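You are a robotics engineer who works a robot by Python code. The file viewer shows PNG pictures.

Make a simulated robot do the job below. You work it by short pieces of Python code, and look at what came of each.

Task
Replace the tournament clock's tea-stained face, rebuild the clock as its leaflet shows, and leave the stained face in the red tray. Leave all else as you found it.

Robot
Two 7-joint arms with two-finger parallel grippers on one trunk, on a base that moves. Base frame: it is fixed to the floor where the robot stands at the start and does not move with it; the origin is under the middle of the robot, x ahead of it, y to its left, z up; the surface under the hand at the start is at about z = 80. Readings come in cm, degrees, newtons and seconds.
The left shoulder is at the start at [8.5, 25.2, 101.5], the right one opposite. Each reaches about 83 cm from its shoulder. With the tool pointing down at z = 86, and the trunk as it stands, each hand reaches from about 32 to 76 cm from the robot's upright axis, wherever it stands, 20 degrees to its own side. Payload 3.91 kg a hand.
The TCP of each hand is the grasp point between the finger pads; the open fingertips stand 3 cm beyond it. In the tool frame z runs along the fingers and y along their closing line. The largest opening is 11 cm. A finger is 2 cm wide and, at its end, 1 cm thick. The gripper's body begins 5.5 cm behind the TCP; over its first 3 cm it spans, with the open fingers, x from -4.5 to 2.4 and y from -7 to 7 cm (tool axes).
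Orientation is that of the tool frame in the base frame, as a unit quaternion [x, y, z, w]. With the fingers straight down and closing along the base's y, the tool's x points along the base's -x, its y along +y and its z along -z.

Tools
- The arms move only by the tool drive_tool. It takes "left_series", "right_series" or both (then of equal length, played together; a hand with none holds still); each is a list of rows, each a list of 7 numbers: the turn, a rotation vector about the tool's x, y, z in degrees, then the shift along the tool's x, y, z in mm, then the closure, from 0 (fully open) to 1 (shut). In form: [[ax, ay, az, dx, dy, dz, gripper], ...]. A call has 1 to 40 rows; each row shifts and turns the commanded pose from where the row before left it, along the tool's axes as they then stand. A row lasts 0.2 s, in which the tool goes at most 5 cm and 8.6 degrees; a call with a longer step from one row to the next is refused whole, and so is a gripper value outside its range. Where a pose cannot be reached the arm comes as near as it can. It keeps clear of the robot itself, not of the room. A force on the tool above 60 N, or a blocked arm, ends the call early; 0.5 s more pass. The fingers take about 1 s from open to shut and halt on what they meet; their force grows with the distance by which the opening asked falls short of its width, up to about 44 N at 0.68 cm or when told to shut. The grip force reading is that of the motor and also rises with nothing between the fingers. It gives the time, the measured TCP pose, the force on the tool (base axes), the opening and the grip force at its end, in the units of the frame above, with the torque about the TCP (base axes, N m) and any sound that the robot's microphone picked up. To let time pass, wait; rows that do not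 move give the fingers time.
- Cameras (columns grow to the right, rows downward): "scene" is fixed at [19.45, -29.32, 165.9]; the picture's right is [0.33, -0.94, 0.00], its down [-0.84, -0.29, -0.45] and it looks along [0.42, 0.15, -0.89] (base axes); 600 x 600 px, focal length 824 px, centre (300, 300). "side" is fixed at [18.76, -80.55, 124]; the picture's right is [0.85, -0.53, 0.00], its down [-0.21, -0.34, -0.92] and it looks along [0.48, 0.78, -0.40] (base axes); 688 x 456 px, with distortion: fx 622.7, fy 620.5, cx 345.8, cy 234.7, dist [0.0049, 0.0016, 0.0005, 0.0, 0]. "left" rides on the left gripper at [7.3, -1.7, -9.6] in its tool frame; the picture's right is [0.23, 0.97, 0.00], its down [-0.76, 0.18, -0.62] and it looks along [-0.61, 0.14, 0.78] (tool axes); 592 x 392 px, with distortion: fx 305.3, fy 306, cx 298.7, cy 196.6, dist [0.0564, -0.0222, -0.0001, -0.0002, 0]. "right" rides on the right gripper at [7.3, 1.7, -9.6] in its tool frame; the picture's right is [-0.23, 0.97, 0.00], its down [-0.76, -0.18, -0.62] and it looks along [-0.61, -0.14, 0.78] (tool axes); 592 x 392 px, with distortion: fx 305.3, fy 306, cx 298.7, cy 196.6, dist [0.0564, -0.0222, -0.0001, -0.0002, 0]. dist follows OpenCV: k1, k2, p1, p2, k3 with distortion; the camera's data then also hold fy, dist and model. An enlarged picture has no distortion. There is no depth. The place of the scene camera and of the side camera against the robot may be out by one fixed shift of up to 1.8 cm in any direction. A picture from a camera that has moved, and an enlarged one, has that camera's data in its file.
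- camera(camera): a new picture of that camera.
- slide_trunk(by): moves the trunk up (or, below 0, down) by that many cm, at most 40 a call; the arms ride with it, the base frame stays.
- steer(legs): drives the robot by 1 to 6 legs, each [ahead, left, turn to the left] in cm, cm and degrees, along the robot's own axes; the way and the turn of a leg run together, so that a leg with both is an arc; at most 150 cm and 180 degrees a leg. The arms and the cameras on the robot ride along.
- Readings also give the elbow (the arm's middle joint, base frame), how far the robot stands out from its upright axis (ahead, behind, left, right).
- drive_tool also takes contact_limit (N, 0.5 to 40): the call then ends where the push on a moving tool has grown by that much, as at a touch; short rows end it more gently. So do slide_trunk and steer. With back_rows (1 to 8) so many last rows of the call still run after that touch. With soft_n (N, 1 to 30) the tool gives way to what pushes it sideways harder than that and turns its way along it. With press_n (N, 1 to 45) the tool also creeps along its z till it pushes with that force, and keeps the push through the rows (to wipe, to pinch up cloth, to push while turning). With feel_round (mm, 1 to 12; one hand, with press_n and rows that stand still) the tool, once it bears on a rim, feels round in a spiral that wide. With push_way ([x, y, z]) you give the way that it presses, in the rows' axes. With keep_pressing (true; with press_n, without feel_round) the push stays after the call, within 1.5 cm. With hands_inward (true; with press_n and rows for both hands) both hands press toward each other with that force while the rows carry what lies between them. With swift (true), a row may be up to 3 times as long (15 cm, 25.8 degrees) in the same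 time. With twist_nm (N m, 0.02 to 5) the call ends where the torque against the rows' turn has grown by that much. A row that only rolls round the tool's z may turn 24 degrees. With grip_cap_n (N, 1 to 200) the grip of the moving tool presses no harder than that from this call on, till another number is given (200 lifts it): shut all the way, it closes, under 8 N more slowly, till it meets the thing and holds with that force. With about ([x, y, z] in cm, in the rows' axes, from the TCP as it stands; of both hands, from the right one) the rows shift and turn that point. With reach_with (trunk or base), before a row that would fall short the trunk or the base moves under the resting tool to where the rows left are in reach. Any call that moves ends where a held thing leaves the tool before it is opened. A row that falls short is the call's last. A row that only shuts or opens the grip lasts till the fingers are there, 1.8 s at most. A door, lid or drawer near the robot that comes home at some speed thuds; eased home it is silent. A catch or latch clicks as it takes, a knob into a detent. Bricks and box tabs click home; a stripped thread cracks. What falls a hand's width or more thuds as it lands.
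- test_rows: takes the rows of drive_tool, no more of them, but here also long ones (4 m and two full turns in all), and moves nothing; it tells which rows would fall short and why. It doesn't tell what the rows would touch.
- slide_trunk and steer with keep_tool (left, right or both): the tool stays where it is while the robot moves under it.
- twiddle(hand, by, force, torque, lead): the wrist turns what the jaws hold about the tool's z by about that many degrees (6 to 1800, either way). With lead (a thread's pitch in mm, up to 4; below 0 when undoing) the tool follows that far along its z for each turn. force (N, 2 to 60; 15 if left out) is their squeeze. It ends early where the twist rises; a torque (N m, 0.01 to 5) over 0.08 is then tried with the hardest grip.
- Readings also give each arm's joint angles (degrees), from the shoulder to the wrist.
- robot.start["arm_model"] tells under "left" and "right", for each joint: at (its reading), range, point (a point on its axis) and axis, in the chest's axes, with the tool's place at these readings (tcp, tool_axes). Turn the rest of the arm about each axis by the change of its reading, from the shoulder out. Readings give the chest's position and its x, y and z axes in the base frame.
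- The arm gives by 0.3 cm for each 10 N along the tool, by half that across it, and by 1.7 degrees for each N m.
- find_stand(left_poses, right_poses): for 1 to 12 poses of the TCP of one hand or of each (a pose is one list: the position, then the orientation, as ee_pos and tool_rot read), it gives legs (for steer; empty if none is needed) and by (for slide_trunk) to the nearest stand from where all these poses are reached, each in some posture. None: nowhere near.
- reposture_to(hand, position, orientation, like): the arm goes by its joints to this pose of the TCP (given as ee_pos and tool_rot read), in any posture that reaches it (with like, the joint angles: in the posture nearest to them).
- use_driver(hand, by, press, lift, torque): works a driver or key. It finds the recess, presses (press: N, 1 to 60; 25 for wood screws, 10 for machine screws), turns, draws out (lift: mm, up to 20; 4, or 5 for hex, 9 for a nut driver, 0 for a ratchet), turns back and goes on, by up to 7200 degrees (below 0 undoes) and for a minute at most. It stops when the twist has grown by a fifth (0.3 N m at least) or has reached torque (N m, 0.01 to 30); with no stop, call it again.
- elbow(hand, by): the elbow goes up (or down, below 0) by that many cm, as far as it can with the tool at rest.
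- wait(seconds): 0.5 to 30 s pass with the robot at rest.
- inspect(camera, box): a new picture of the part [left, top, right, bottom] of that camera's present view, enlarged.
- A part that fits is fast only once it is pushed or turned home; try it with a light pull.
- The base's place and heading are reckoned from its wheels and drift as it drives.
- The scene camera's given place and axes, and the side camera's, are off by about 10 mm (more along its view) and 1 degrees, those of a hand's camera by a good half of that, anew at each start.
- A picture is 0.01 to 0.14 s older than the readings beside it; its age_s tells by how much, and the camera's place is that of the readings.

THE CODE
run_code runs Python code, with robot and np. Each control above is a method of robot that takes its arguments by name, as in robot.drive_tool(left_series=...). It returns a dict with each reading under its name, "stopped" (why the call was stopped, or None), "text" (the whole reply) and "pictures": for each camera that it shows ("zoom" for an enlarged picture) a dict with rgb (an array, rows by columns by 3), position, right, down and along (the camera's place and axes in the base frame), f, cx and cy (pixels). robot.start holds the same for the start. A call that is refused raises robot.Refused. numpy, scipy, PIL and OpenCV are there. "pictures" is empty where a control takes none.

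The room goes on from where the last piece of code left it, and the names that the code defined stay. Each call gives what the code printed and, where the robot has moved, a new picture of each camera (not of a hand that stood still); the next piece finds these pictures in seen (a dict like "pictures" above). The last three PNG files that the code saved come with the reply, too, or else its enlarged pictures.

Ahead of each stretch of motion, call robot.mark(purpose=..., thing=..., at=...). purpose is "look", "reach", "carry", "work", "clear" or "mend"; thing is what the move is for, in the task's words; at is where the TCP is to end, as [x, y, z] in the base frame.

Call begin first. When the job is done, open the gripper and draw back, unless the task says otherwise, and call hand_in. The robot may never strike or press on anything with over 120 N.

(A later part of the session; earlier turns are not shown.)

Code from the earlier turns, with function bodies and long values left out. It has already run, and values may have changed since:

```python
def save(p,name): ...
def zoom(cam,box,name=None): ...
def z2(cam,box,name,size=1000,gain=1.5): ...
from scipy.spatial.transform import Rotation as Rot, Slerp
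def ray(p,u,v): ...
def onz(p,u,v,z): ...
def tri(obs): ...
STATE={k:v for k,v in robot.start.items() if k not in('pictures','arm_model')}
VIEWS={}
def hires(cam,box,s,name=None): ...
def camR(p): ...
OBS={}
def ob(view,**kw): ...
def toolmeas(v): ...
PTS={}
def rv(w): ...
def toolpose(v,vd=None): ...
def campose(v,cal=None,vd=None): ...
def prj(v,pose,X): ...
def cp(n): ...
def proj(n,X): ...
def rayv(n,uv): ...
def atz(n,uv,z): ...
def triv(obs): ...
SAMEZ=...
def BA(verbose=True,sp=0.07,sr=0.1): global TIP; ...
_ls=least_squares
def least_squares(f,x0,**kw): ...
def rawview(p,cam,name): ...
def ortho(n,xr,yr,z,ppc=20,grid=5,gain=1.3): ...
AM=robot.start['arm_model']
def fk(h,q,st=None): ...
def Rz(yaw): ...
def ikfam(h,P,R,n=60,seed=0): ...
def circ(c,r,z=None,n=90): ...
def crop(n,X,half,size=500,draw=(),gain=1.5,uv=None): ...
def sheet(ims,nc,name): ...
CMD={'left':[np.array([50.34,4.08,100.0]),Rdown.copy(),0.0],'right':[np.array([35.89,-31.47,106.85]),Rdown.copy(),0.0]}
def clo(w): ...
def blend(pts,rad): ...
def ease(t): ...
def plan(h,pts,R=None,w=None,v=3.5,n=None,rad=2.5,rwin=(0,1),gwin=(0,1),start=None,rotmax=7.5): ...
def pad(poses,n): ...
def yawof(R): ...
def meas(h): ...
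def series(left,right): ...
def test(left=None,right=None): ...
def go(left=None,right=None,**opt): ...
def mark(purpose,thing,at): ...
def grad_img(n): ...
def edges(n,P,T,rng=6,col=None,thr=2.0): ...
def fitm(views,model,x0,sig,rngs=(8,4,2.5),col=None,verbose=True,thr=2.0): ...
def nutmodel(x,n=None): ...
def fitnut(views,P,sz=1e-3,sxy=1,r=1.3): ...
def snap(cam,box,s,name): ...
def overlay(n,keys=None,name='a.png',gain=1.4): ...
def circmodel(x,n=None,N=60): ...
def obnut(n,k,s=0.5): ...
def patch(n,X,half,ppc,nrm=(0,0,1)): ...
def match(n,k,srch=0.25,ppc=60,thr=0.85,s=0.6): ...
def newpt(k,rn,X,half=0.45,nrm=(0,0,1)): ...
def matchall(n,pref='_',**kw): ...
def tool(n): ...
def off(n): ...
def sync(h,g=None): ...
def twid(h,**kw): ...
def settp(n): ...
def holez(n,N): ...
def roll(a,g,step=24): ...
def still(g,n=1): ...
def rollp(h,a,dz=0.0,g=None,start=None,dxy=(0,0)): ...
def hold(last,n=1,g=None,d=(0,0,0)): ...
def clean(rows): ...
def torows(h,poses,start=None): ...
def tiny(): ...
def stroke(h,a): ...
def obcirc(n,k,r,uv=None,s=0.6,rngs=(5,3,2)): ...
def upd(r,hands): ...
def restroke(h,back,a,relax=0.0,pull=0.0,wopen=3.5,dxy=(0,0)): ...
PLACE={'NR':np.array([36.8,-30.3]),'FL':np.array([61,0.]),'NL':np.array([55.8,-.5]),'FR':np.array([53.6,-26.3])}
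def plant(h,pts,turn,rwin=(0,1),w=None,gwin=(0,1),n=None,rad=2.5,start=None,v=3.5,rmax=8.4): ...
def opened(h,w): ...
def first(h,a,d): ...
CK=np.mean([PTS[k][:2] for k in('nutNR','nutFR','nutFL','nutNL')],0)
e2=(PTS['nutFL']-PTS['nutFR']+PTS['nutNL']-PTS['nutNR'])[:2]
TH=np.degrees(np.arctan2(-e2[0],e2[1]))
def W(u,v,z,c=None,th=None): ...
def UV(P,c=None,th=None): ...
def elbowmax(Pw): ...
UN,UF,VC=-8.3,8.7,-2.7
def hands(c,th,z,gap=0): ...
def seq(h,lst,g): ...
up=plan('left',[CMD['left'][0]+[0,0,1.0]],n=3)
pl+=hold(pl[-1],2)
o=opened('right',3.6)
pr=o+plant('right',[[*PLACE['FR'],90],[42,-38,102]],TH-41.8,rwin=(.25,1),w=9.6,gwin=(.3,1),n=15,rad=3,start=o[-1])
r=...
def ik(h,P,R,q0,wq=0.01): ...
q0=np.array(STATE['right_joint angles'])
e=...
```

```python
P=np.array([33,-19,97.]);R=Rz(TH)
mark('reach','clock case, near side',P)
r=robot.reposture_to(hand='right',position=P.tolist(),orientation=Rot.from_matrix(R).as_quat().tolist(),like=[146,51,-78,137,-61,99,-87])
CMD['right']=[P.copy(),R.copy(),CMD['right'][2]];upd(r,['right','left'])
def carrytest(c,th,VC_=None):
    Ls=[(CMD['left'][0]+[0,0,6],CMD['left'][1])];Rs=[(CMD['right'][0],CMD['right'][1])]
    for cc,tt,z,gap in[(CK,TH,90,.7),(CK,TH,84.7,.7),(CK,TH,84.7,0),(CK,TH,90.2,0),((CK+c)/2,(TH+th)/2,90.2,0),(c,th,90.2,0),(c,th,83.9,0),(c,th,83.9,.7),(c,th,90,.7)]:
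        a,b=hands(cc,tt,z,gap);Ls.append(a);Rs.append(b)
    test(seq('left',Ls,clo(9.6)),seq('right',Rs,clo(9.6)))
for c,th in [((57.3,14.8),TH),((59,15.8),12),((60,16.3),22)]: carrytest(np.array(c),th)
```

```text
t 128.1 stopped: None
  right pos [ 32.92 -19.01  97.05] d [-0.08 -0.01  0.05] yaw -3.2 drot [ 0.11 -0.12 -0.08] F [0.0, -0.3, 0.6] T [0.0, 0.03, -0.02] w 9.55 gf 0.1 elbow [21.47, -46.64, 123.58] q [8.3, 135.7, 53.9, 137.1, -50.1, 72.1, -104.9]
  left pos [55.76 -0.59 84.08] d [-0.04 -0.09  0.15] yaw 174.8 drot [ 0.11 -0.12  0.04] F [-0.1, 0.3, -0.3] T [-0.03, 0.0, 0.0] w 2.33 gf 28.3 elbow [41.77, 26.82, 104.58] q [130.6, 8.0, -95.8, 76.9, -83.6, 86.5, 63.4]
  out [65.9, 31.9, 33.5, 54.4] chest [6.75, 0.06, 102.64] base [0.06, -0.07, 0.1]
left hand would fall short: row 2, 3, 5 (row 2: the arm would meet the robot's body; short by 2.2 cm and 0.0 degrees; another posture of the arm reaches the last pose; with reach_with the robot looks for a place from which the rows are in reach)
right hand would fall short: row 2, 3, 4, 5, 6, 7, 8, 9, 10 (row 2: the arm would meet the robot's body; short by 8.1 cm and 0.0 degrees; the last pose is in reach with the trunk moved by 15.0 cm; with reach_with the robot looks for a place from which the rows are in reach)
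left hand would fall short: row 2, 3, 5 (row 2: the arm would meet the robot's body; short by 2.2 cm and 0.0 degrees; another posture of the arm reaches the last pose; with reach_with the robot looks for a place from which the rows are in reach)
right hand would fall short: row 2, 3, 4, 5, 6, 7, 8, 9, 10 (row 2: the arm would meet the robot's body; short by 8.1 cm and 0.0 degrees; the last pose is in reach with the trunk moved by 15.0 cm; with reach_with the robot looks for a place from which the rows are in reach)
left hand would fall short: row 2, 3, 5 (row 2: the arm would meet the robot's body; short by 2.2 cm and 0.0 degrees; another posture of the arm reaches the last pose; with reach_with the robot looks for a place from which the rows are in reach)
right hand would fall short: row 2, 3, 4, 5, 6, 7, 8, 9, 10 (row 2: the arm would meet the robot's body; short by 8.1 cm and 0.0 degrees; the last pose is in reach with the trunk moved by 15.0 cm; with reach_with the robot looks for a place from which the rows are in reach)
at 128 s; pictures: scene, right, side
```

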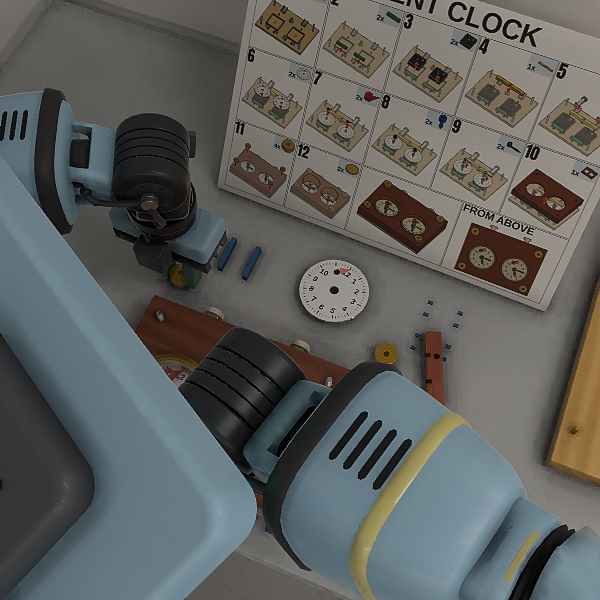

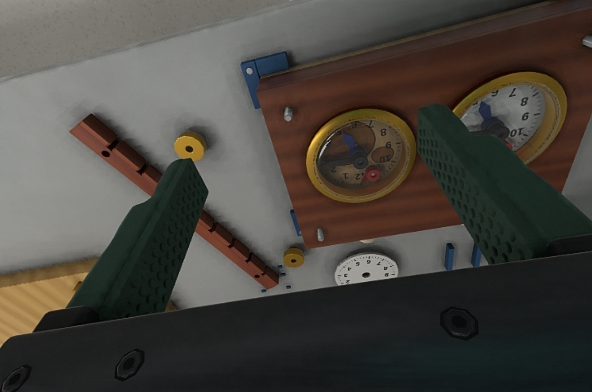

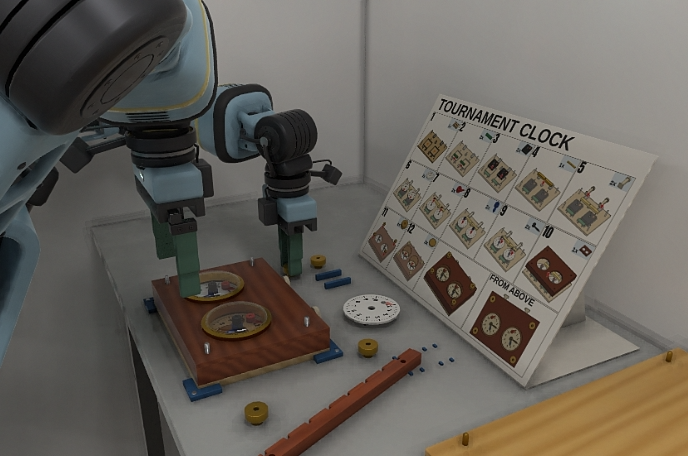

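```python
snap('right',[230,0,592,290],4,'R8');settp('R8')
for n in('R8','S7','R1','S0'):
    fitm([n],circmodel,[*W(-1.2,-5.2,84.43),4.4],[.3,.3,1e-3,.2],rngs=(8,4,3))
def arcmodel(a0,a1):
    def m(x,n=None):
        a=np.radians(np.linspace(a0,a1,50))
        return np.stack([x[0]+x[3]*np.cos(a),x[1]+x[3]*np.sin(a),np.full(50,x[2])],1),np.stack([-np.sin(a),np.cos(a),0*a],1)
    return m
BL,BR=W(-1.2,5.2,84.43),W(-1.2,-5.2,84.43)
sheet([crop('D0',BL,150,700,draw=[circ(BL,4.4),circ(BL,4.4,83.94),circ(BL,3.8,85.0)]),crop('R8',BR,260,700,draw=[circ(BR,4.4),circ(BR,4.4,83.94),circ(BR,3.8,85.0)])],2,'a.png')
park=(np.array([40,-36,95.]),Rz(TH))
for B_,yaw in((BL,TH+12+180),(BR,TH-12+180),(BR,TH-12)):
    print(B_,yaw)
    Ls=[(CMD['left'][0]+[0,0,7],CMD['left'][1]),(np.array([50,-3,91]),Rz((yaw+175)/2)),(np.r_[B_[:2],91],Rz(yaw)),(np.r_[B_[:2],87],Rz(yaw)),(np.r_[B_[:2],93],Rz(yaw)),(np.array([65,10,93]),Rz(yaw)),(np.array([65,10,86]),Rz(yaw))]
    test(seq('left',Ls,clo(9.4)),seq('right',[park],clo(3)))
```

```text
R8 cam-cmd [ 0.049 -0.03   0.176] [ 0.101 -0.079 -0.011] ee-cmd [-0.08 -0.01  0.05]
 fit ['R8'] [ 40.416 -16.079  84.43    4.392] n 60 med 0.19
 fit ['S7'] [ 40.452 -16.11   84.43    4.4  ] n 52 med 0.03
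 fit ['R1'] [ 40.457 -16.073  84.43    4.404] n 41 med 0.20
 fit ['S0'] [ 40.448 -16.065  84.43    4.4  ] n 53 med 0.03
[41.006 -5.677 84.43 ] 188.86970368256462
every row is in reach
[ 40.439 -16.062  84.43 ] 164.86970368256462
left hand would fall short: row 3, 5 (row 3: the arm would meet the robot's body; short by 2.0 cm and 1.0 degrees; another posture of the arm reaches the last pose; with reach_with the robot looks for a place from which the rows are in reach)
[ 40.439 -16.062  84.43 ] -15.13029631743539
left hand would fall short: row 3, 5 (row 3: the arm would meet the robot's body; short by 1.3 cm and 8.0 degrees; another posture of the arm reaches the last pose; with reach_with the robot looks for a place from which the rows are in reach)
at 128 s; pictures: scene, side, a.png
```

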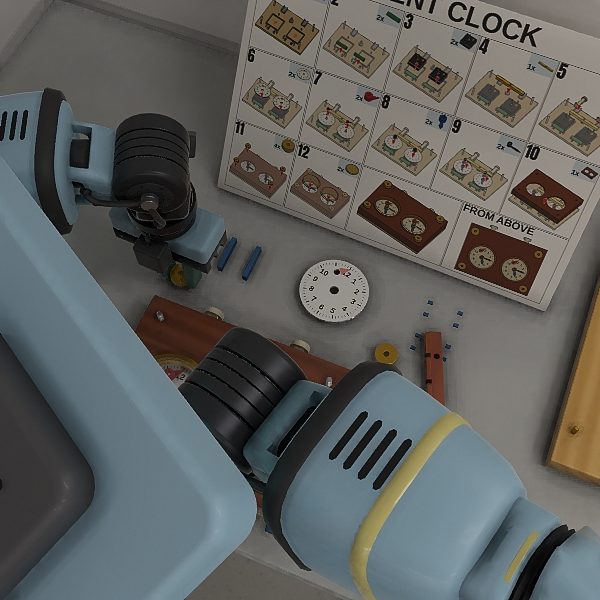

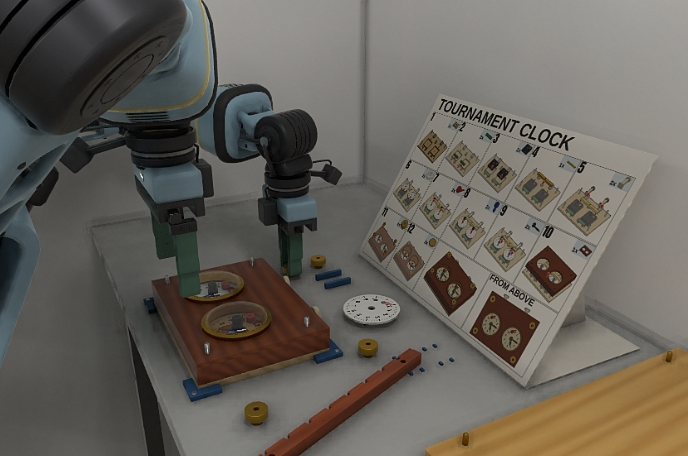

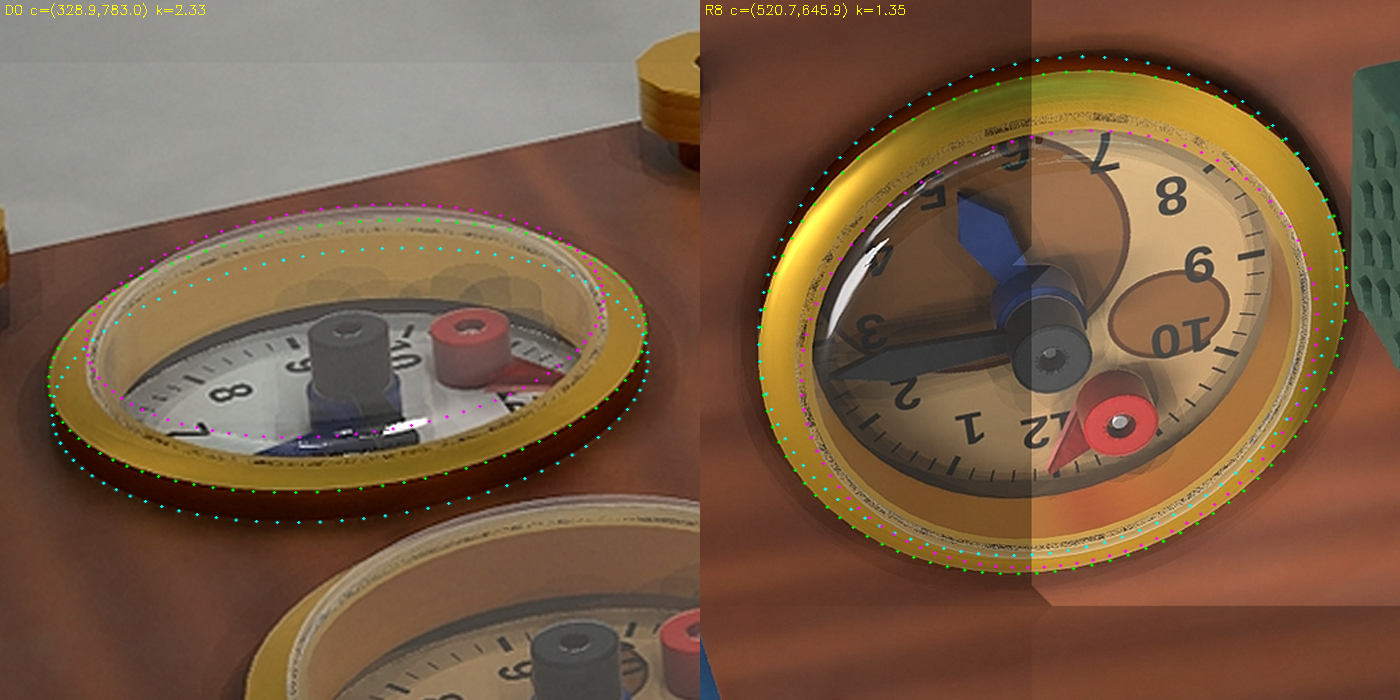

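```python
print(fitm(['L6'],arcmodel(-10,200),[*BL,4.4],[.3,.3,1e-3,1e-3]),fitm(['D0'],arcmodel(160,340),[*BL,4.4],[.3,.3,1e-3,1e-3],rngs=(4,3,2)))
YB=TH+14+180
d=hold(CMD['left'],2,d=(0,0,-.14));o=d+hold(d[-1],1,g=clo(3.6))
pl=o+plant('left',[[*PLACE['NL'],91],[*BL[:2],91],[*BL[:2],88.4]],YB-174.8,rwin=(.25,.85),w=9.6,gwin=(.25,.75),n=13,rad=[2.5,1.8],start=o[-1])
pr=plan('right',[[37,-32,96]],w=2.4,n=8)
r=test(pl,pr)
if 'every row' in r['text']:
    mark('reach','clock case, by the left bezel rim',[*BL[:2],88.4]);r=go(pl,pr)
```

```text
fit ['L6'] [40.998 -5.653 84.43   4.4  ] n 45 med 0.03
 fit ['D0'] [41.026 -5.621 84.43   4.4  ] n 50 med 0.01
[40.998 -5.653 84.43   4.4  ] [41.026 -5.621 84.43   4.4  ]
every row is in reach
t 131.8 stopped: None
  | left joints allow a turn about the tool's z of: [280.0, -80.0]
  | right joints allow a turn about the tool's z of: [320.0, -50.0]
  left pos [40.82 -5.75 88.38] d [-0.19 -0.07 -0.02] yaw -169.2 drot [ 0.25 -0.21 -0.09] F [-0.3, 0.6, 0.1] T [-0.01, -0.03, 0.01] w 9.55 gf 0.1 elbow [41.18, 25.1, 108.98] q [137.5, 4.8, -92.7, 101.5, -78.2, 86.3, 106.8]
  right pos [ 36.94 -31.99  95.99] d [-0.06  0.01 -0.01] yaw -3.1 drot [ 0.11 -0.    0.04] F [-0.3, -0.4, -0.8] T [-0.01, -0.04, 0.01] w 2.35 gf 0.0 elbow [16.38, -55.2, 114.44] q [12.3, 113.4, 41.2, 130.8, -63.0, 88.0, -123.9]
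  out [50.4, 31.9, 31.8, 62.6] chest [6.75, 0.02, 102.89] base [0.06, -0.07, 0.1]
at 132 s; pictures: scene, right, left, side
```

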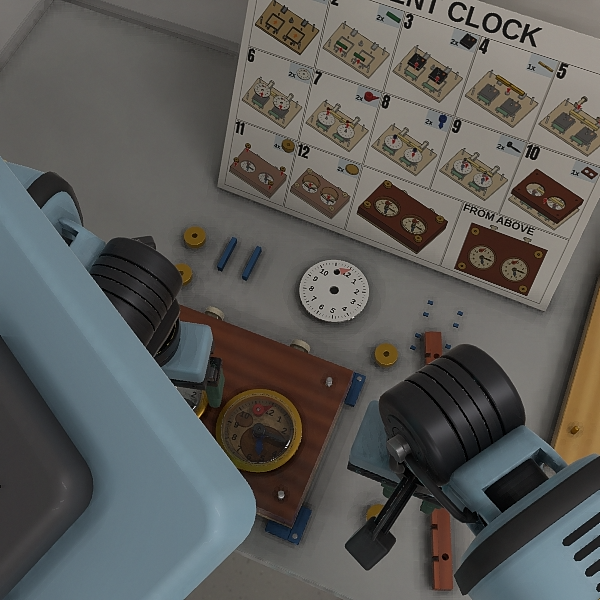

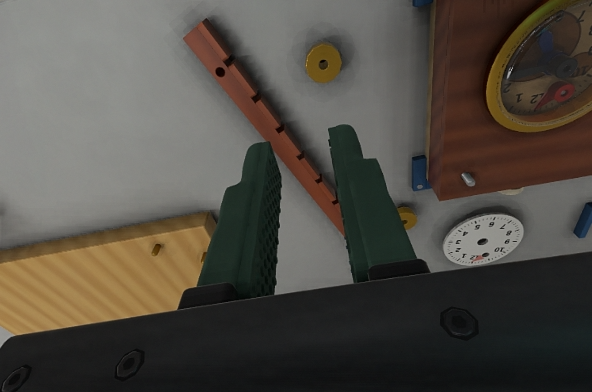

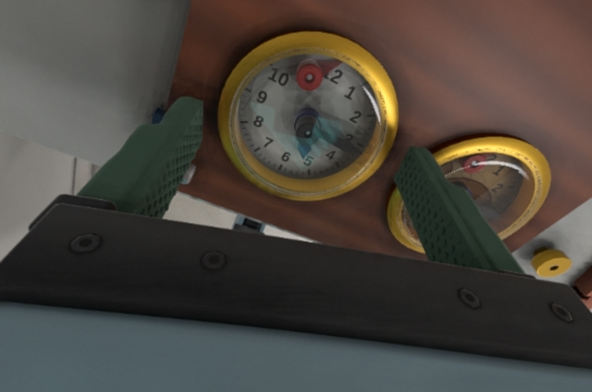

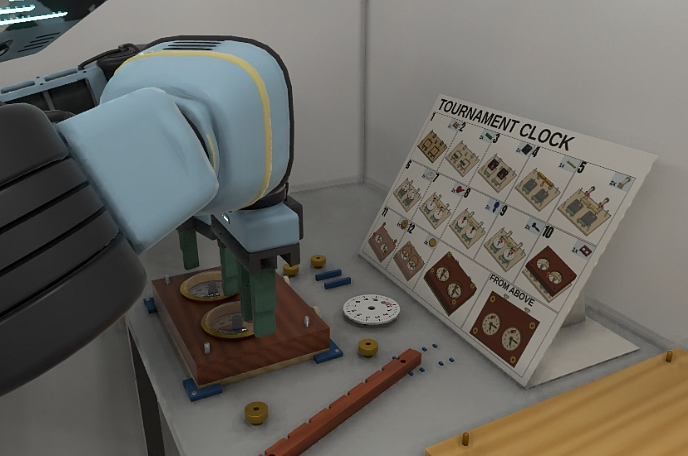

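```python
snap('left',[140,10,592,290],3,'L9');settp('L9');snap('side',[130,230,400,420],4,'D9');snap('scene',[120,200,420,560],4,'S9')
PTS['bezL']=np.array([41.005,-5.655,84.43]);PTS['bezR']=np.array([40.445,-16.065,84.43]);SAMEZ.append(['bezL','bezR'])
def obarc(n,k,r,a0,a1,s=0.6,rngs=(6,3,2)):
    x=fitm([n],arcmodel(a0,a1),[*PTS[k],r],[.3,.3,1e-3,1e-3],rngs=rngs);OBS[(n,k)]=(proj(n,x[:3]),s);return x
obarc('L9','bezL',4.4,0,353);obarc('L9','bezR',4.4,-90,40,1.0);obarc('S0','bezR',4.4,-150,120);obarc('R8','bezR',4.4,0,353);obarc('R1','bezR',4.4,-60,180);obarc('L6','bezL',4.4,-10,200);obarc('D0','bezL',4.4,160,340,rngs=(3,2));obarc('D0','bezR',4.4,230,340,rngs=(3,2))
matchall('R8',thr=.85);obcirc('R8','scrNR',.25)
obcirc('L9','flagL',.55,s=1.0);obcirc('L9','hubL',.55,s=1.0)
BA(verbose=False,sp=0.06,sr=0.08)
p,R=tool('L9');print('bez-tool',PTS['bezL']-p,'off',off('L9'),PTS['bezL'],PTS['bezR'],[PTS[k][2] for k in('cNR','nutNR','scrNR','hubR','flagR','_d1','faceC')])
def fingers(p,R,w):
    return np.array([p+R@np.array([x,s*(w/2+t),3.]) for s in(-1,1) for x in(-1,1) for t in(0,1)])
sheet([crop('L9',PTS['bezL'],480,800,draw=[circ(PTS['bezL'],4.4),fingers(p,R,9.55)]),crop('D9',PTS['bezL'],200,800,draw=[circ(PTS['bezL'],4.4),fingers(p,R,9.55)])],2,'a.png')
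```

```text
L9 cam-cmd [-0.132 -0.046 -0.037] [ 0.29  -0.268 -0.036] ee-cmd [-0.186 -0.073 -0.02 ]
 fit ['L9'] [41.048 -5.7   84.43   4.4  ] n 50 med 0.12
 fit ['L9'] [ 40.463 -16.07   84.43    4.4  ] n 50 med 0.01
 fit ['S0'] [ 40.449 -16.063  84.43    4.4  ] n 50 med 0.01
 fit ['R8'] [ 40.422 -16.08   84.43    4.4  ] n 50 med 0.25
 fit ['R1'] [ 40.458 -16.067  84.43    4.4  ] n 39 med 0.17
 fit ['L6'] [40.998 -5.653 84.43   4.4  ] n 45 med 0.03
 fit ['D0'] [41.025 -5.621 84.43   4.4  ] n 50 med 0.02
 fit ['D0'] [ 40.447 -16.033  84.43    4.4  ] n 50 med 0.05
R8 matched 12 ['_f3', '_f4', '_f5', '_f6', '_f7', '_f8', '_f9', '_d1', '_d2', '_d8', '_d9', '_d10']
bez-tool [ 0.118  0.019 -3.982] off [-0.112 -0.011  0.018] [41.013 -5.67  84.436] [ 40.448 -16.073  84.438] [np.float64(83.93349040617186), np.float64(85.62986459365605), np.float64(80.72439043091101), np.float64(84.72442992394436), np.float64(83.79579095799517), np.float64(82.95457814950349), np.float64(81.24867332848378)]
at 132 s; pictures: a.png
```

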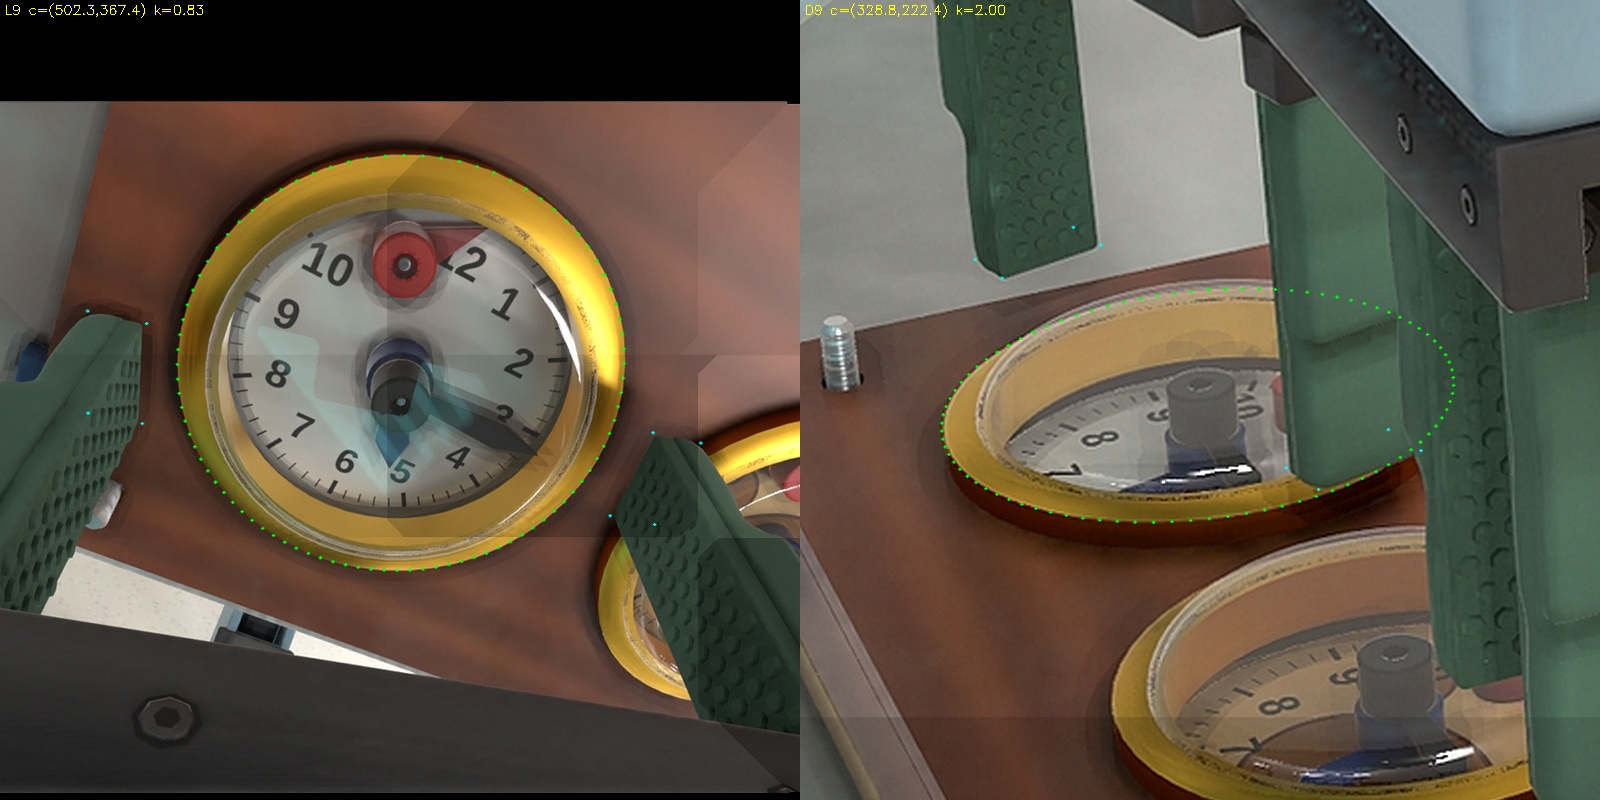

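```python
T=np.r_[PTS['bezL'][:2],87.03]-off('L9')*[1,1,0]
mark('reach','clock case, by the left bezel rim',T)
pl=plan('left',[T+[0,0,.7],T],w=9.3,gwin=(0,.4),n=5,rad=.3)
r=go(pl+hold(pl[-1],2),contact_limit=4)
if not r['stopped']:
    r=go(hold(CMD['left'],1,g=1.0)+hold(CMD['left'],3,g=1.0),grip_cap_n=40)
    GRIPC=[x.copy() if hasattr(x,'copy') else x for x in CMD['left']]
    snap('left',[140,10,592,290],3,'L10');settp('L10')
    mark('carry','clock case off its studs',T+[0,0,6])
    pl=plan('left',[T+[0,0,.5]],n=5)
    r=go(pl+hold(pl[-1],4),contact_limit=14)
```

```text
t 133.4 stopped: None
  | left joints allow a turn about the tool's z of: [280.0, -80.0]
  left pos [41.15 -5.62 86.97] d [ 0.03  0.04 -0.06] yaw -169.2 drot [ 0.25 -0.21 -0.09] F [0.4, 0.1, 0.0] T [-0.01, 0.02, -0.01] w 9.34 gf 0.1 elbow [41.38, 25.22, 108.13] q [136.3, 4.8, -93.8, 101.4, -79.6, 85.4, 106.6]
  out [50.7, 31.9, 31.8, 62.6] chest [6.75, 0.02, 102.89] base [0.06, -0.07, 0.1]
  mean left [-0.38, -0.14, -0.06]
t 134.6 stopped: None
  | left joints allow a turn about the tool's z of: [280.0, -80.0]
  left pos [41.14 -5.61 86.97] d [ 0.02  0.05 -0.06] yaw -169.2 drot [ 0.36 -0.2  -0.09] F [0.4, 0.5, 0.3] T [-0.02, -0.02, -0.01] w 8.4 gf 43.5 elbow [41.38, 25.22, 108.13] q [136.3, 4.8, -93.8, 101.4, -79.6, 85.4, 106.6]
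  out [50.7, 31.9, 31.8, 62.6] chest [6.75, 0.02, 102.89] base [0.06, -0.07, 0.1]
  mean left [0.17, 0.17, 0.21]
L10 cam-cmd [ 0.116 -0.054 -0.018] [ 0.268 -0.282 -0.153] ee-cmd [ 0.015  0.049 -0.06 ]
t 136.6 stopped: None
  | left joints allow a turn about the tool's z of: [280.0, -80.0]
  left pos [41.08 -5.77 87.42] d [-0.04 -0.11 -0.11] yaw -169.2 drot [ 0.6  -0.29 -0.09] F [0.1, -0.3, -4.0] T [0.16, 0.03, 0.01] w 8.4 gf 44.1 elbow [41.21, 24.64, 108.53] q [136.6, 4.7, -93.5, 101.2, -79.1, 85.9, 106.5]
  out [50.7, 31.8, 31.8, 62.6] chest [6.76, 0.02, 102.89] base [0.06, -0.07, 0.1]
  mean left [-0.11, 0.36, -3.21]
at 137 s; pictures: scene, left, side, 298_zoom.png, 299_zoom.png, 300_zoom.png
```

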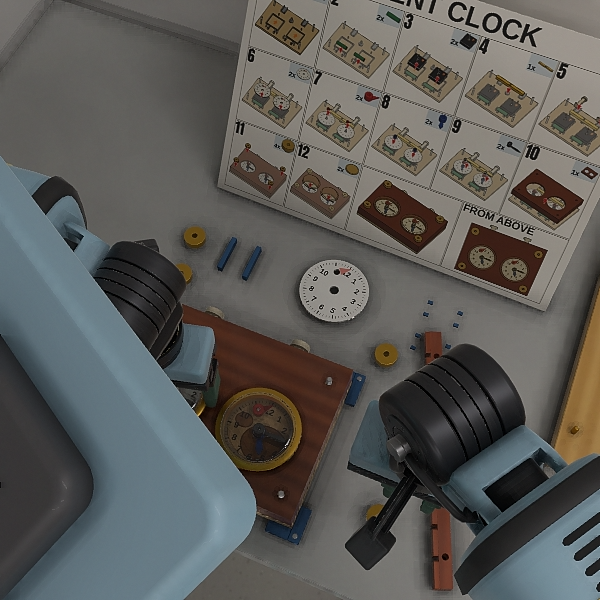

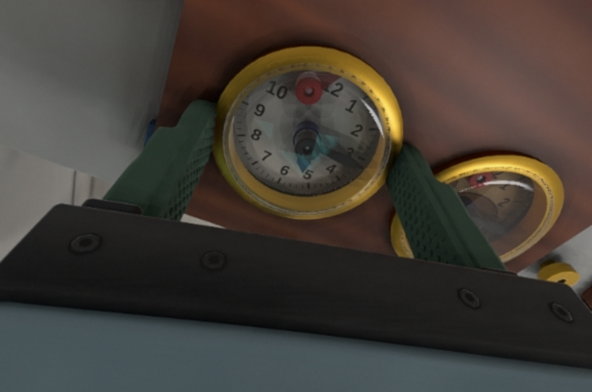

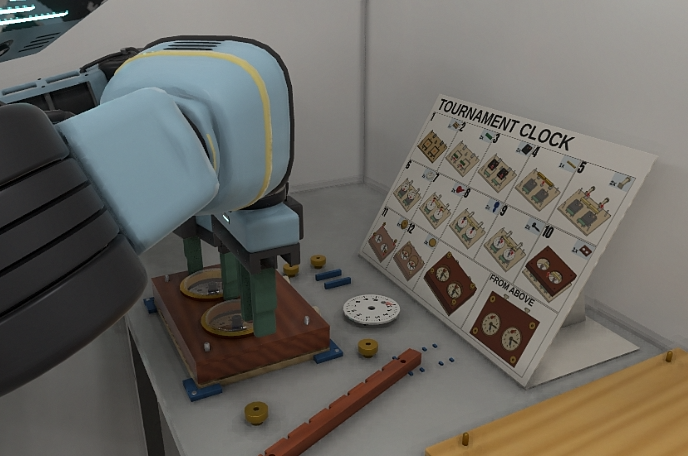

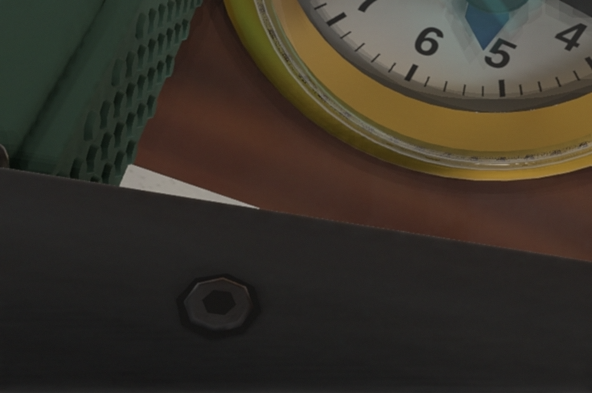

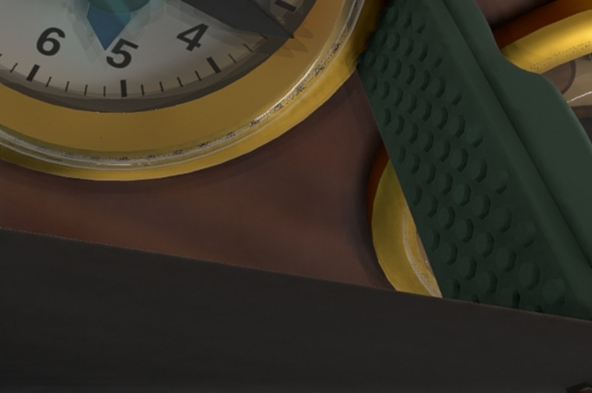

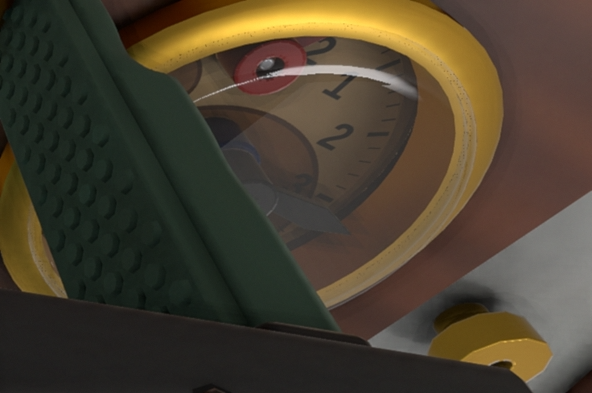

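```python
snap('side',[130,230,400,420],4,'D11');snap('left',[140,10,592,290],3,'L11');settp('L11')
sheet([crop(n,P,hf,500) for n in('D9','D11') for P,hf in((PTS['cNR']+[1,0,-1],130),(PTS['cFR']+[-1,0,-1],110),(PTS['cNL']+[2.5,-2,-.3],110))],3,'a.png')
a=VIEWS['L10']['rgb'].astype(float);b=VIEWS['L11']['rgb'].astype(float)
save(np.clip(np.stack([a.mean(2),b.mean(2),b.mean(2)],-1)*1.8,0,255).astype(np.uint8),'b.png')
```

```text
L11 cam-cmd [ 0.197  0.017 -0.157] [ 0.564 -0.227 -0.159] ee-cmd [-0.045 -0.111 -0.11 ]
at 137 s; pictures: a.png, b.png
```

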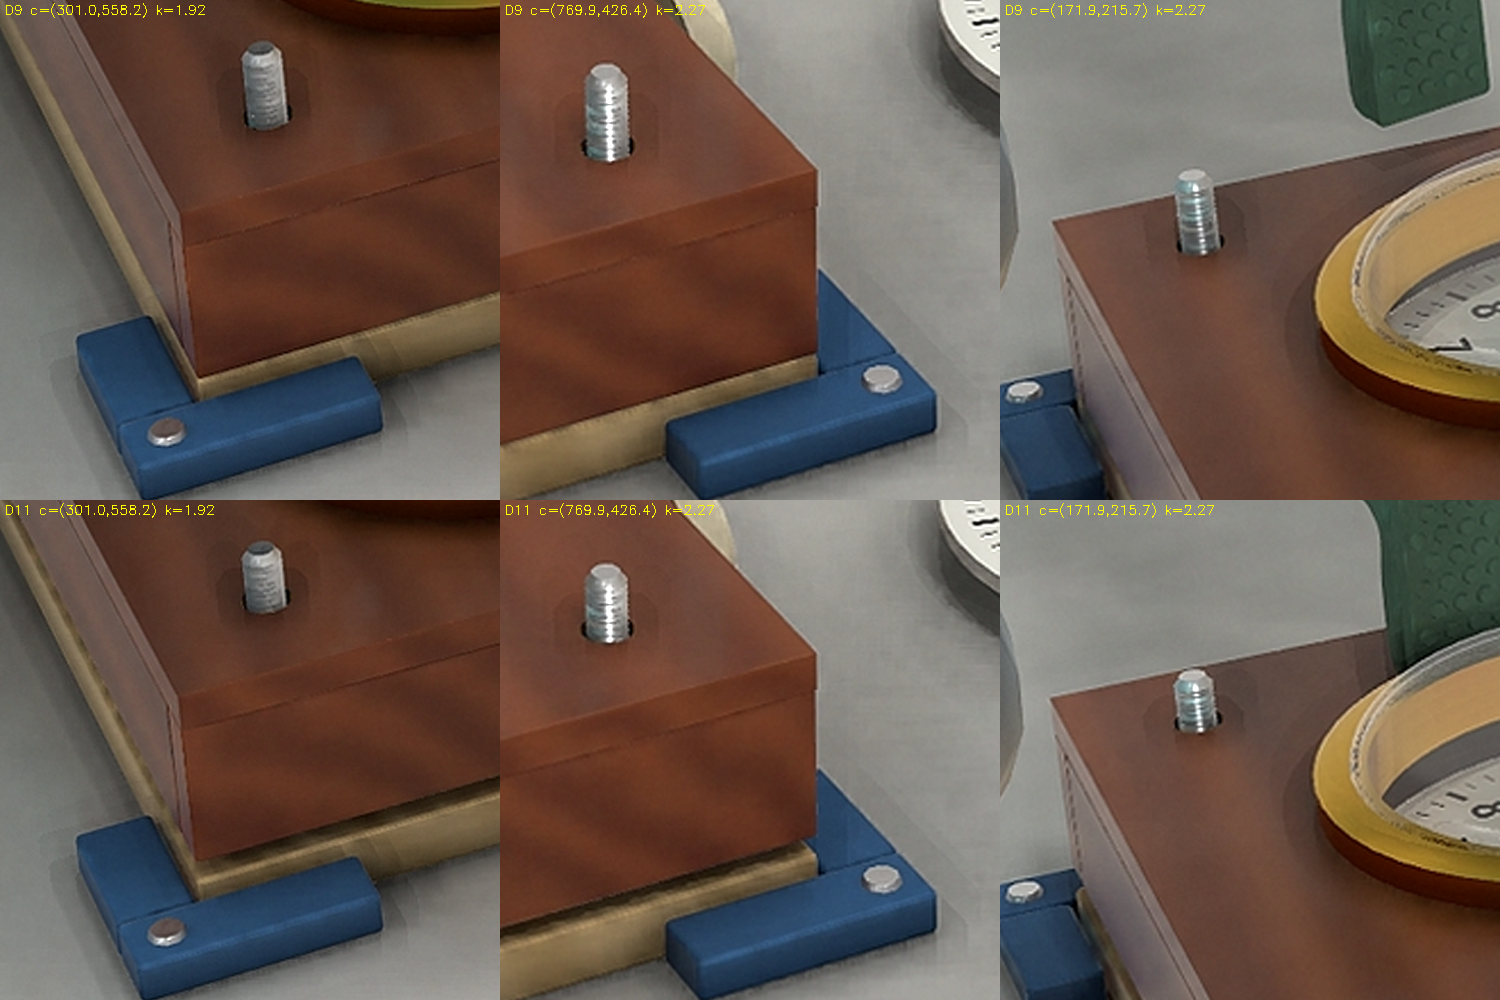

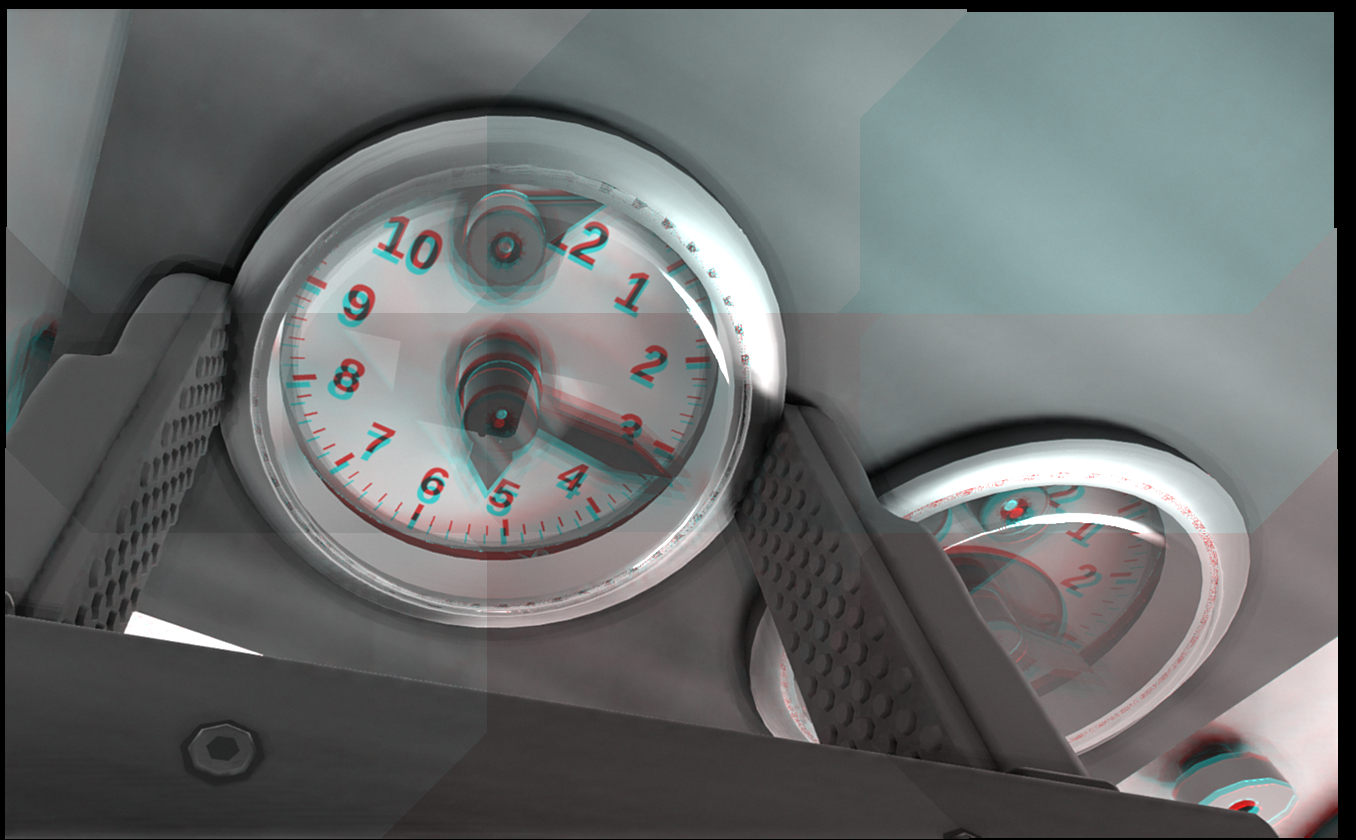

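```python
T=GRIPC[0].copy()
pl=plan('left',[T+[0,0,2.0]],n=6)
r=go(pl+hold(pl[-1],2),contact_limit=3.5)
DEST=np.array([67.6,13.2]);ROT=-88
pl=plant('left',[T+[0,0,7.0],[55,-1.5,T[2]+7.0],[*DEST,T[2]+7.0],[*DEST,T[2]-0.2]],ROT,rwin=(.2,.72),n=32,rad=[1.8,8,2.5])
def casepts(p,R):
    th=yawof(R)-yawof(GRIPC[1])+TH;a=np.radians(th);M=np.array([[np.cos(a),-np.sin(a)],[np.sin(a),np.cos(a)]])
    s=np.linspace(0,1,25)[:,None];c=np.array([[-7.1,6.6],[9.9,6.6],[9.9,-17],[-7.1,-17],[-7.1,6.6]])
    return p[:2]+np.vstack([c[i]*(1-s)+c[i+1]*s for i in range(4)])@M.T,p[2]-T[2]+80.93
for p,R,g in pl:
    Q,zb=casepts(p,R)
    xl=69.0+0.055*Q[:,1]+0.53*(zb-80.1)   # leaflet face at the case's lowest edge
    dl=np.hypot(np.maximum(xl-Q[:,0],0),np.maximum(Q[:,1]-1.0,0)).min()
    print(np.round(p,1),round(yawof(R)),'bottom %.1f'%zb,'leaflet %.1f'%dl,'miny %.1f minx %.1f'%(Q[:,1].min(),Q[:,0].min()),'elbow %.1f'%elbowmax(p)[1])
test(pl);PLC=pl
```

```text
t 138.4 stopped: None
  | left joints allow a turn about the tool's z of: [280.0, -80.0]
  left pos [41.11 -5.79 89.07] d [-0.01 -0.13  0.04] yaw -169.4 drot [ 0.24 -0.09 -0.31] F [-0.8, -0.1, -3.5] T [0.15, 0.01, 0.01] w 8.4 gf 44.2 elbow [40.77, 25.06, 109.1] q [137.8, 4.9, -92.0, 100.9, -77.6, 87.0, 106.1]
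  out [50.7, 31.8, 31.8, 62.6] chest [6.76, 0.02, 102.89] base [0.06, -0.07, 0.1]
  mean left [0.28, 0.17, -2.95]
[41.1 -5.7 89.2] -169 bottom 83.1 leaflet 19.2 miny -23.2 minx 33.1 elbow 25.2
[41.1 -5.7 89.5] -169 bottom 83.4 leaflet 19.4 miny -23.2 minx 33.1 elbow 25.2
[41.1 -5.7 90.1] -169 bottom 84.0 leaflet 19.7 miny -23.2 minx 33.1 elbow 25.2
[41.1 -5.7 90.9] -169 bottom 84.8 leaflet 20.1 miny -23.2 minx 33.1 elbow 25.2
[41.1 -5.7 91.9] -169 bottom 85.8 leaflet 20.7 miny -23.2 minx 33.1 elbow 25.2
[41.3 -5.6 93.1] -169 bottom 87.0 leaflet 21.2 miny -23.1 minx 33.2 elbow 25.2
[42.2 -5.3 93.9] -172 bottom 87.8 leaflet 20.4 miny -23.3 minx 33.4 elbow 25.5
[43.6 -4.9 94. ] -177 bottom 87.9 leaflet 18.5 miny -23.5 minx 33.3 elbow 25.8
[45.1 -4.5 94. ] 177 bottom 87.9 leaflet 16.6 miny -23.6 minx 33.4 elbow 26.0
[46.8 -4.  94. ] 172 bottom 87.9 leaflet 14.6 miny -23.5 minx 33.7 elbow 26.2
[48.5 -3.4 94. ] 166 bottom 87.9 leaflet 12.7 miny -23.1 minx 34.3 elbow 26.4
[50.3 -2.8 94. ] 161 bottom 87.9 leaflet 10.8 miny -22.4 minx 35.0 elbow 26.5
[52.1 -2.  94. ] 155 bottom 87.9 leaflet 9.1 miny -21.4 minx 35.9 elbow 26.7
[53.8 -1.  94. ] 150 bottom 87.9 leaflet 7.5 miny -20.1 minx 36.9 elbow 26.9
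[55.5  0.2 94. ] 144 bottom 87.9 leaflet 6.0 miny -18.4 minx 37.9 elbow 27.2
[57.1  1.5 94. ] 139 bottom 87.9 leaflet 4.8 miny -16.3 minx 39.1 elbow 27.6
[58.6  2.9 94. ] 133 bottom 87.9 leaflet 3.8 miny -14.1 minx 40.3 elbow 28.0
[60.   4.4 94. ] 128 bottom 87.9 leaflet 3.0 miny -11.5 minx 41.6 elbow 28.4
[61.3  5.9 94. ] 122 bottom 87.9 leaflet 2.4 miny -8.8 minx 43.0 elbow 28.8
[62.6  7.4 94. ] 117 bottom 87.9 leaflet 1.9 miny -6.0 minx 44.5 elbow 29.1
[63.8  8.8 94. ] 111 bottom 87.9 leaflet 1.5 miny -3.1 minx 46.1 elbow 29.2
[65.  10.2 94. ] 106 bottom 87.9 leaflet 1.3 miny -0.2 minx 47.8 elbow 29.2
[66.1 11.5 94. ] 103 bottom 87.9 leaflet 0.8 miny 1.5 minx 49.0 elbow 29.0
[67.1 12.6 93.5] 103 bottom 87.4 leaflet 1.6 miny 2.6 minx 49.9 elbow 28.9
[67.6 13.2 92.2] 103 bottom 86.1 leaflet 2.1 miny 3.1 minx 50.4 elbow 29.0
[67.6 13.2 90.9] 103 bottom 84.8 leaflet 2.2 miny 3.2 minx 50.4 elbow 29.3
[67.6 13.2 89.7] 103 bottom 83.6 leaflet 2.2 miny 3.2 minx 50.4 elbow 29.5
[67.6 13.2 88.7] 103 bottom 82.6 leaflet 2.2 miny 3.2 minx 50.4 elbow 29.6
[67.6 13.2 87.9] 103 bottom 81.8 leaflet 2.2 miny 3.2 minx 50.4 elbow 29.8
[67.6 13.2 87.3] 103 bottom 81.2 leaflet 2.2 miny 3.2 minx 50.4 elbow 29.8
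[67.6 13.2 87. ] 103 bottom 80.9 leaflet 2.2 miny 3.2 minx 50.4 elbow 29.9
[67.6 13.2 86.8] 103 bottom 80.7 leaflet 2.2 miny 3.2 minx 50.4 elbow 29.9
every row is in reach
at 138 s; pictures: scene, left, side
```

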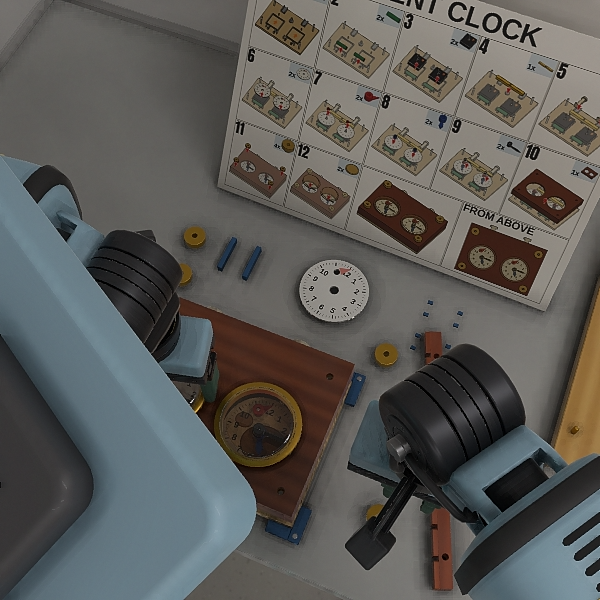

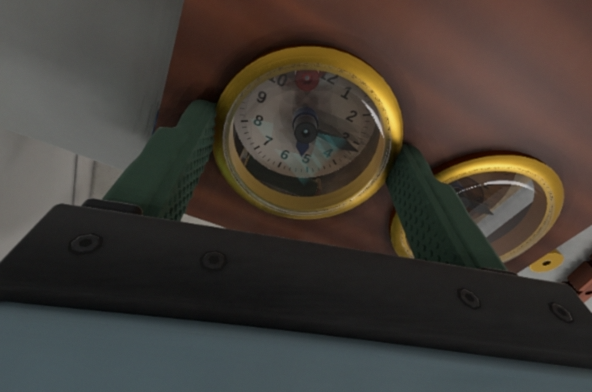

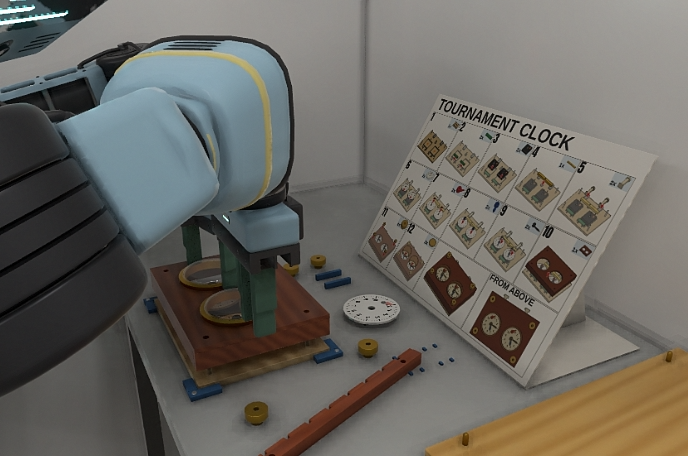

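```python
DEST=np.array([67.4,13.7]);ZC=T[2]+7.5
pl=plant('left',[[*T[:2],ZC],[53.5,-.5,ZC],[65.0,12.2,ZC],[*DEST,ZC-1.5],[*DEST,T[2]-0.3]],ROT,rwin=(.2,.68),n=32,rad=[2,7,1.5,1.5])
def clear(pl):
    o=[]
    for p,R,g in pl:
        Q,zb=casepts(p,R);xl=68.6+0.055*Q[:,1]+0.55*(zb-80.1)
        o.append((np.hypot(np.maximum(xl-Q[:,0],0),np.maximum(Q[:,1]-.8,0)).min(),elbowmax(p)[1]))
    o=np.array(o);print('leaflet %.1f elbow %.1f'%(o[:,0].min(),o[:,1].max()));return o[:,0].min()>1.8 and o[:,1].max()<31.0
if clear(pl) and 'every row' in test(pl)['text']:
    mark('carry','clock case to the free table',[*DEST,T[2]-.85]);r=go(pl+hold(pl[-1],2))
```

```text
leaflet 2.0 elbow 30.9
every row is in reach
t 145.3 stopped: None
  | left joints allow a turn about the tool's z of: [130.0, -210.0]
  left pos [67.53 13.63 86.83] d [ 0.13 -0.07  0.1 ] yaw 103.1 drot [-0.04 -0.41  0.2 ] F [-0.2, -0.8, -2.5] T [0.05, -0.15, -0.03] w 8.4 gf 44.2 elbow [41.46, 30.21, 103.77] q [128.2, 13.8, -88.4, 52.0, -89.2, 93.6, -38.6]
  out [73.4, 31.8, 37.1, 62.6] chest [6.77, 0.03, 102.89] base [0.06, -0.07, 0.1]
  mean left [0.23, -0.16, -3.5]
at 145 s; pictures: scene, left, side
```

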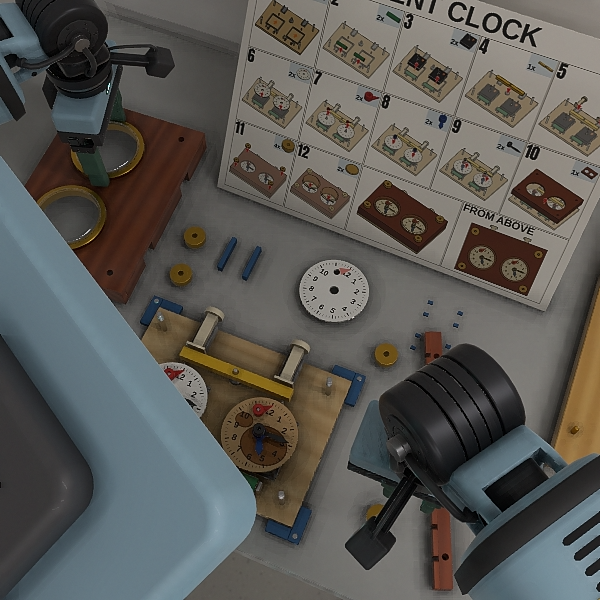

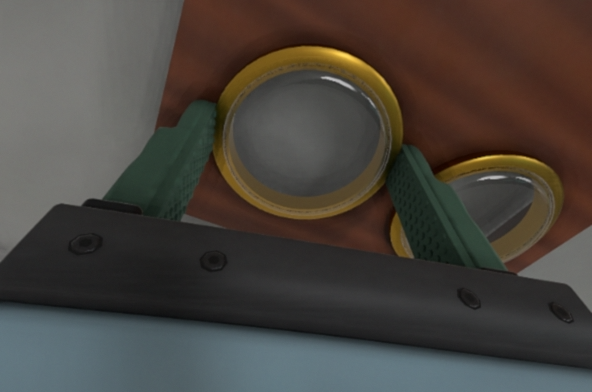

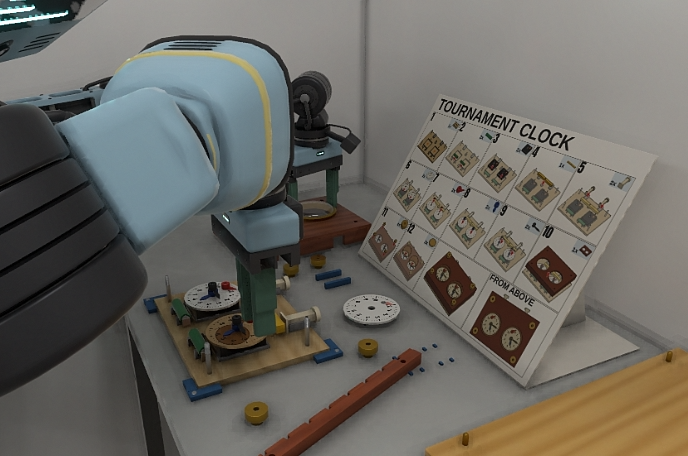

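```python
snap('scene',[130,290,380,550],6,'S12');snap('side',[130,240,400,420],6,'D12')
save(crop('S12',W(-1.2,-5.2,83.5),290,900),'a.png');save(crop('D12',W(-1.2,-3.2,83),330,1100),'b.png')
```

```text
at 145 s; pictures: a.png, b.png
```

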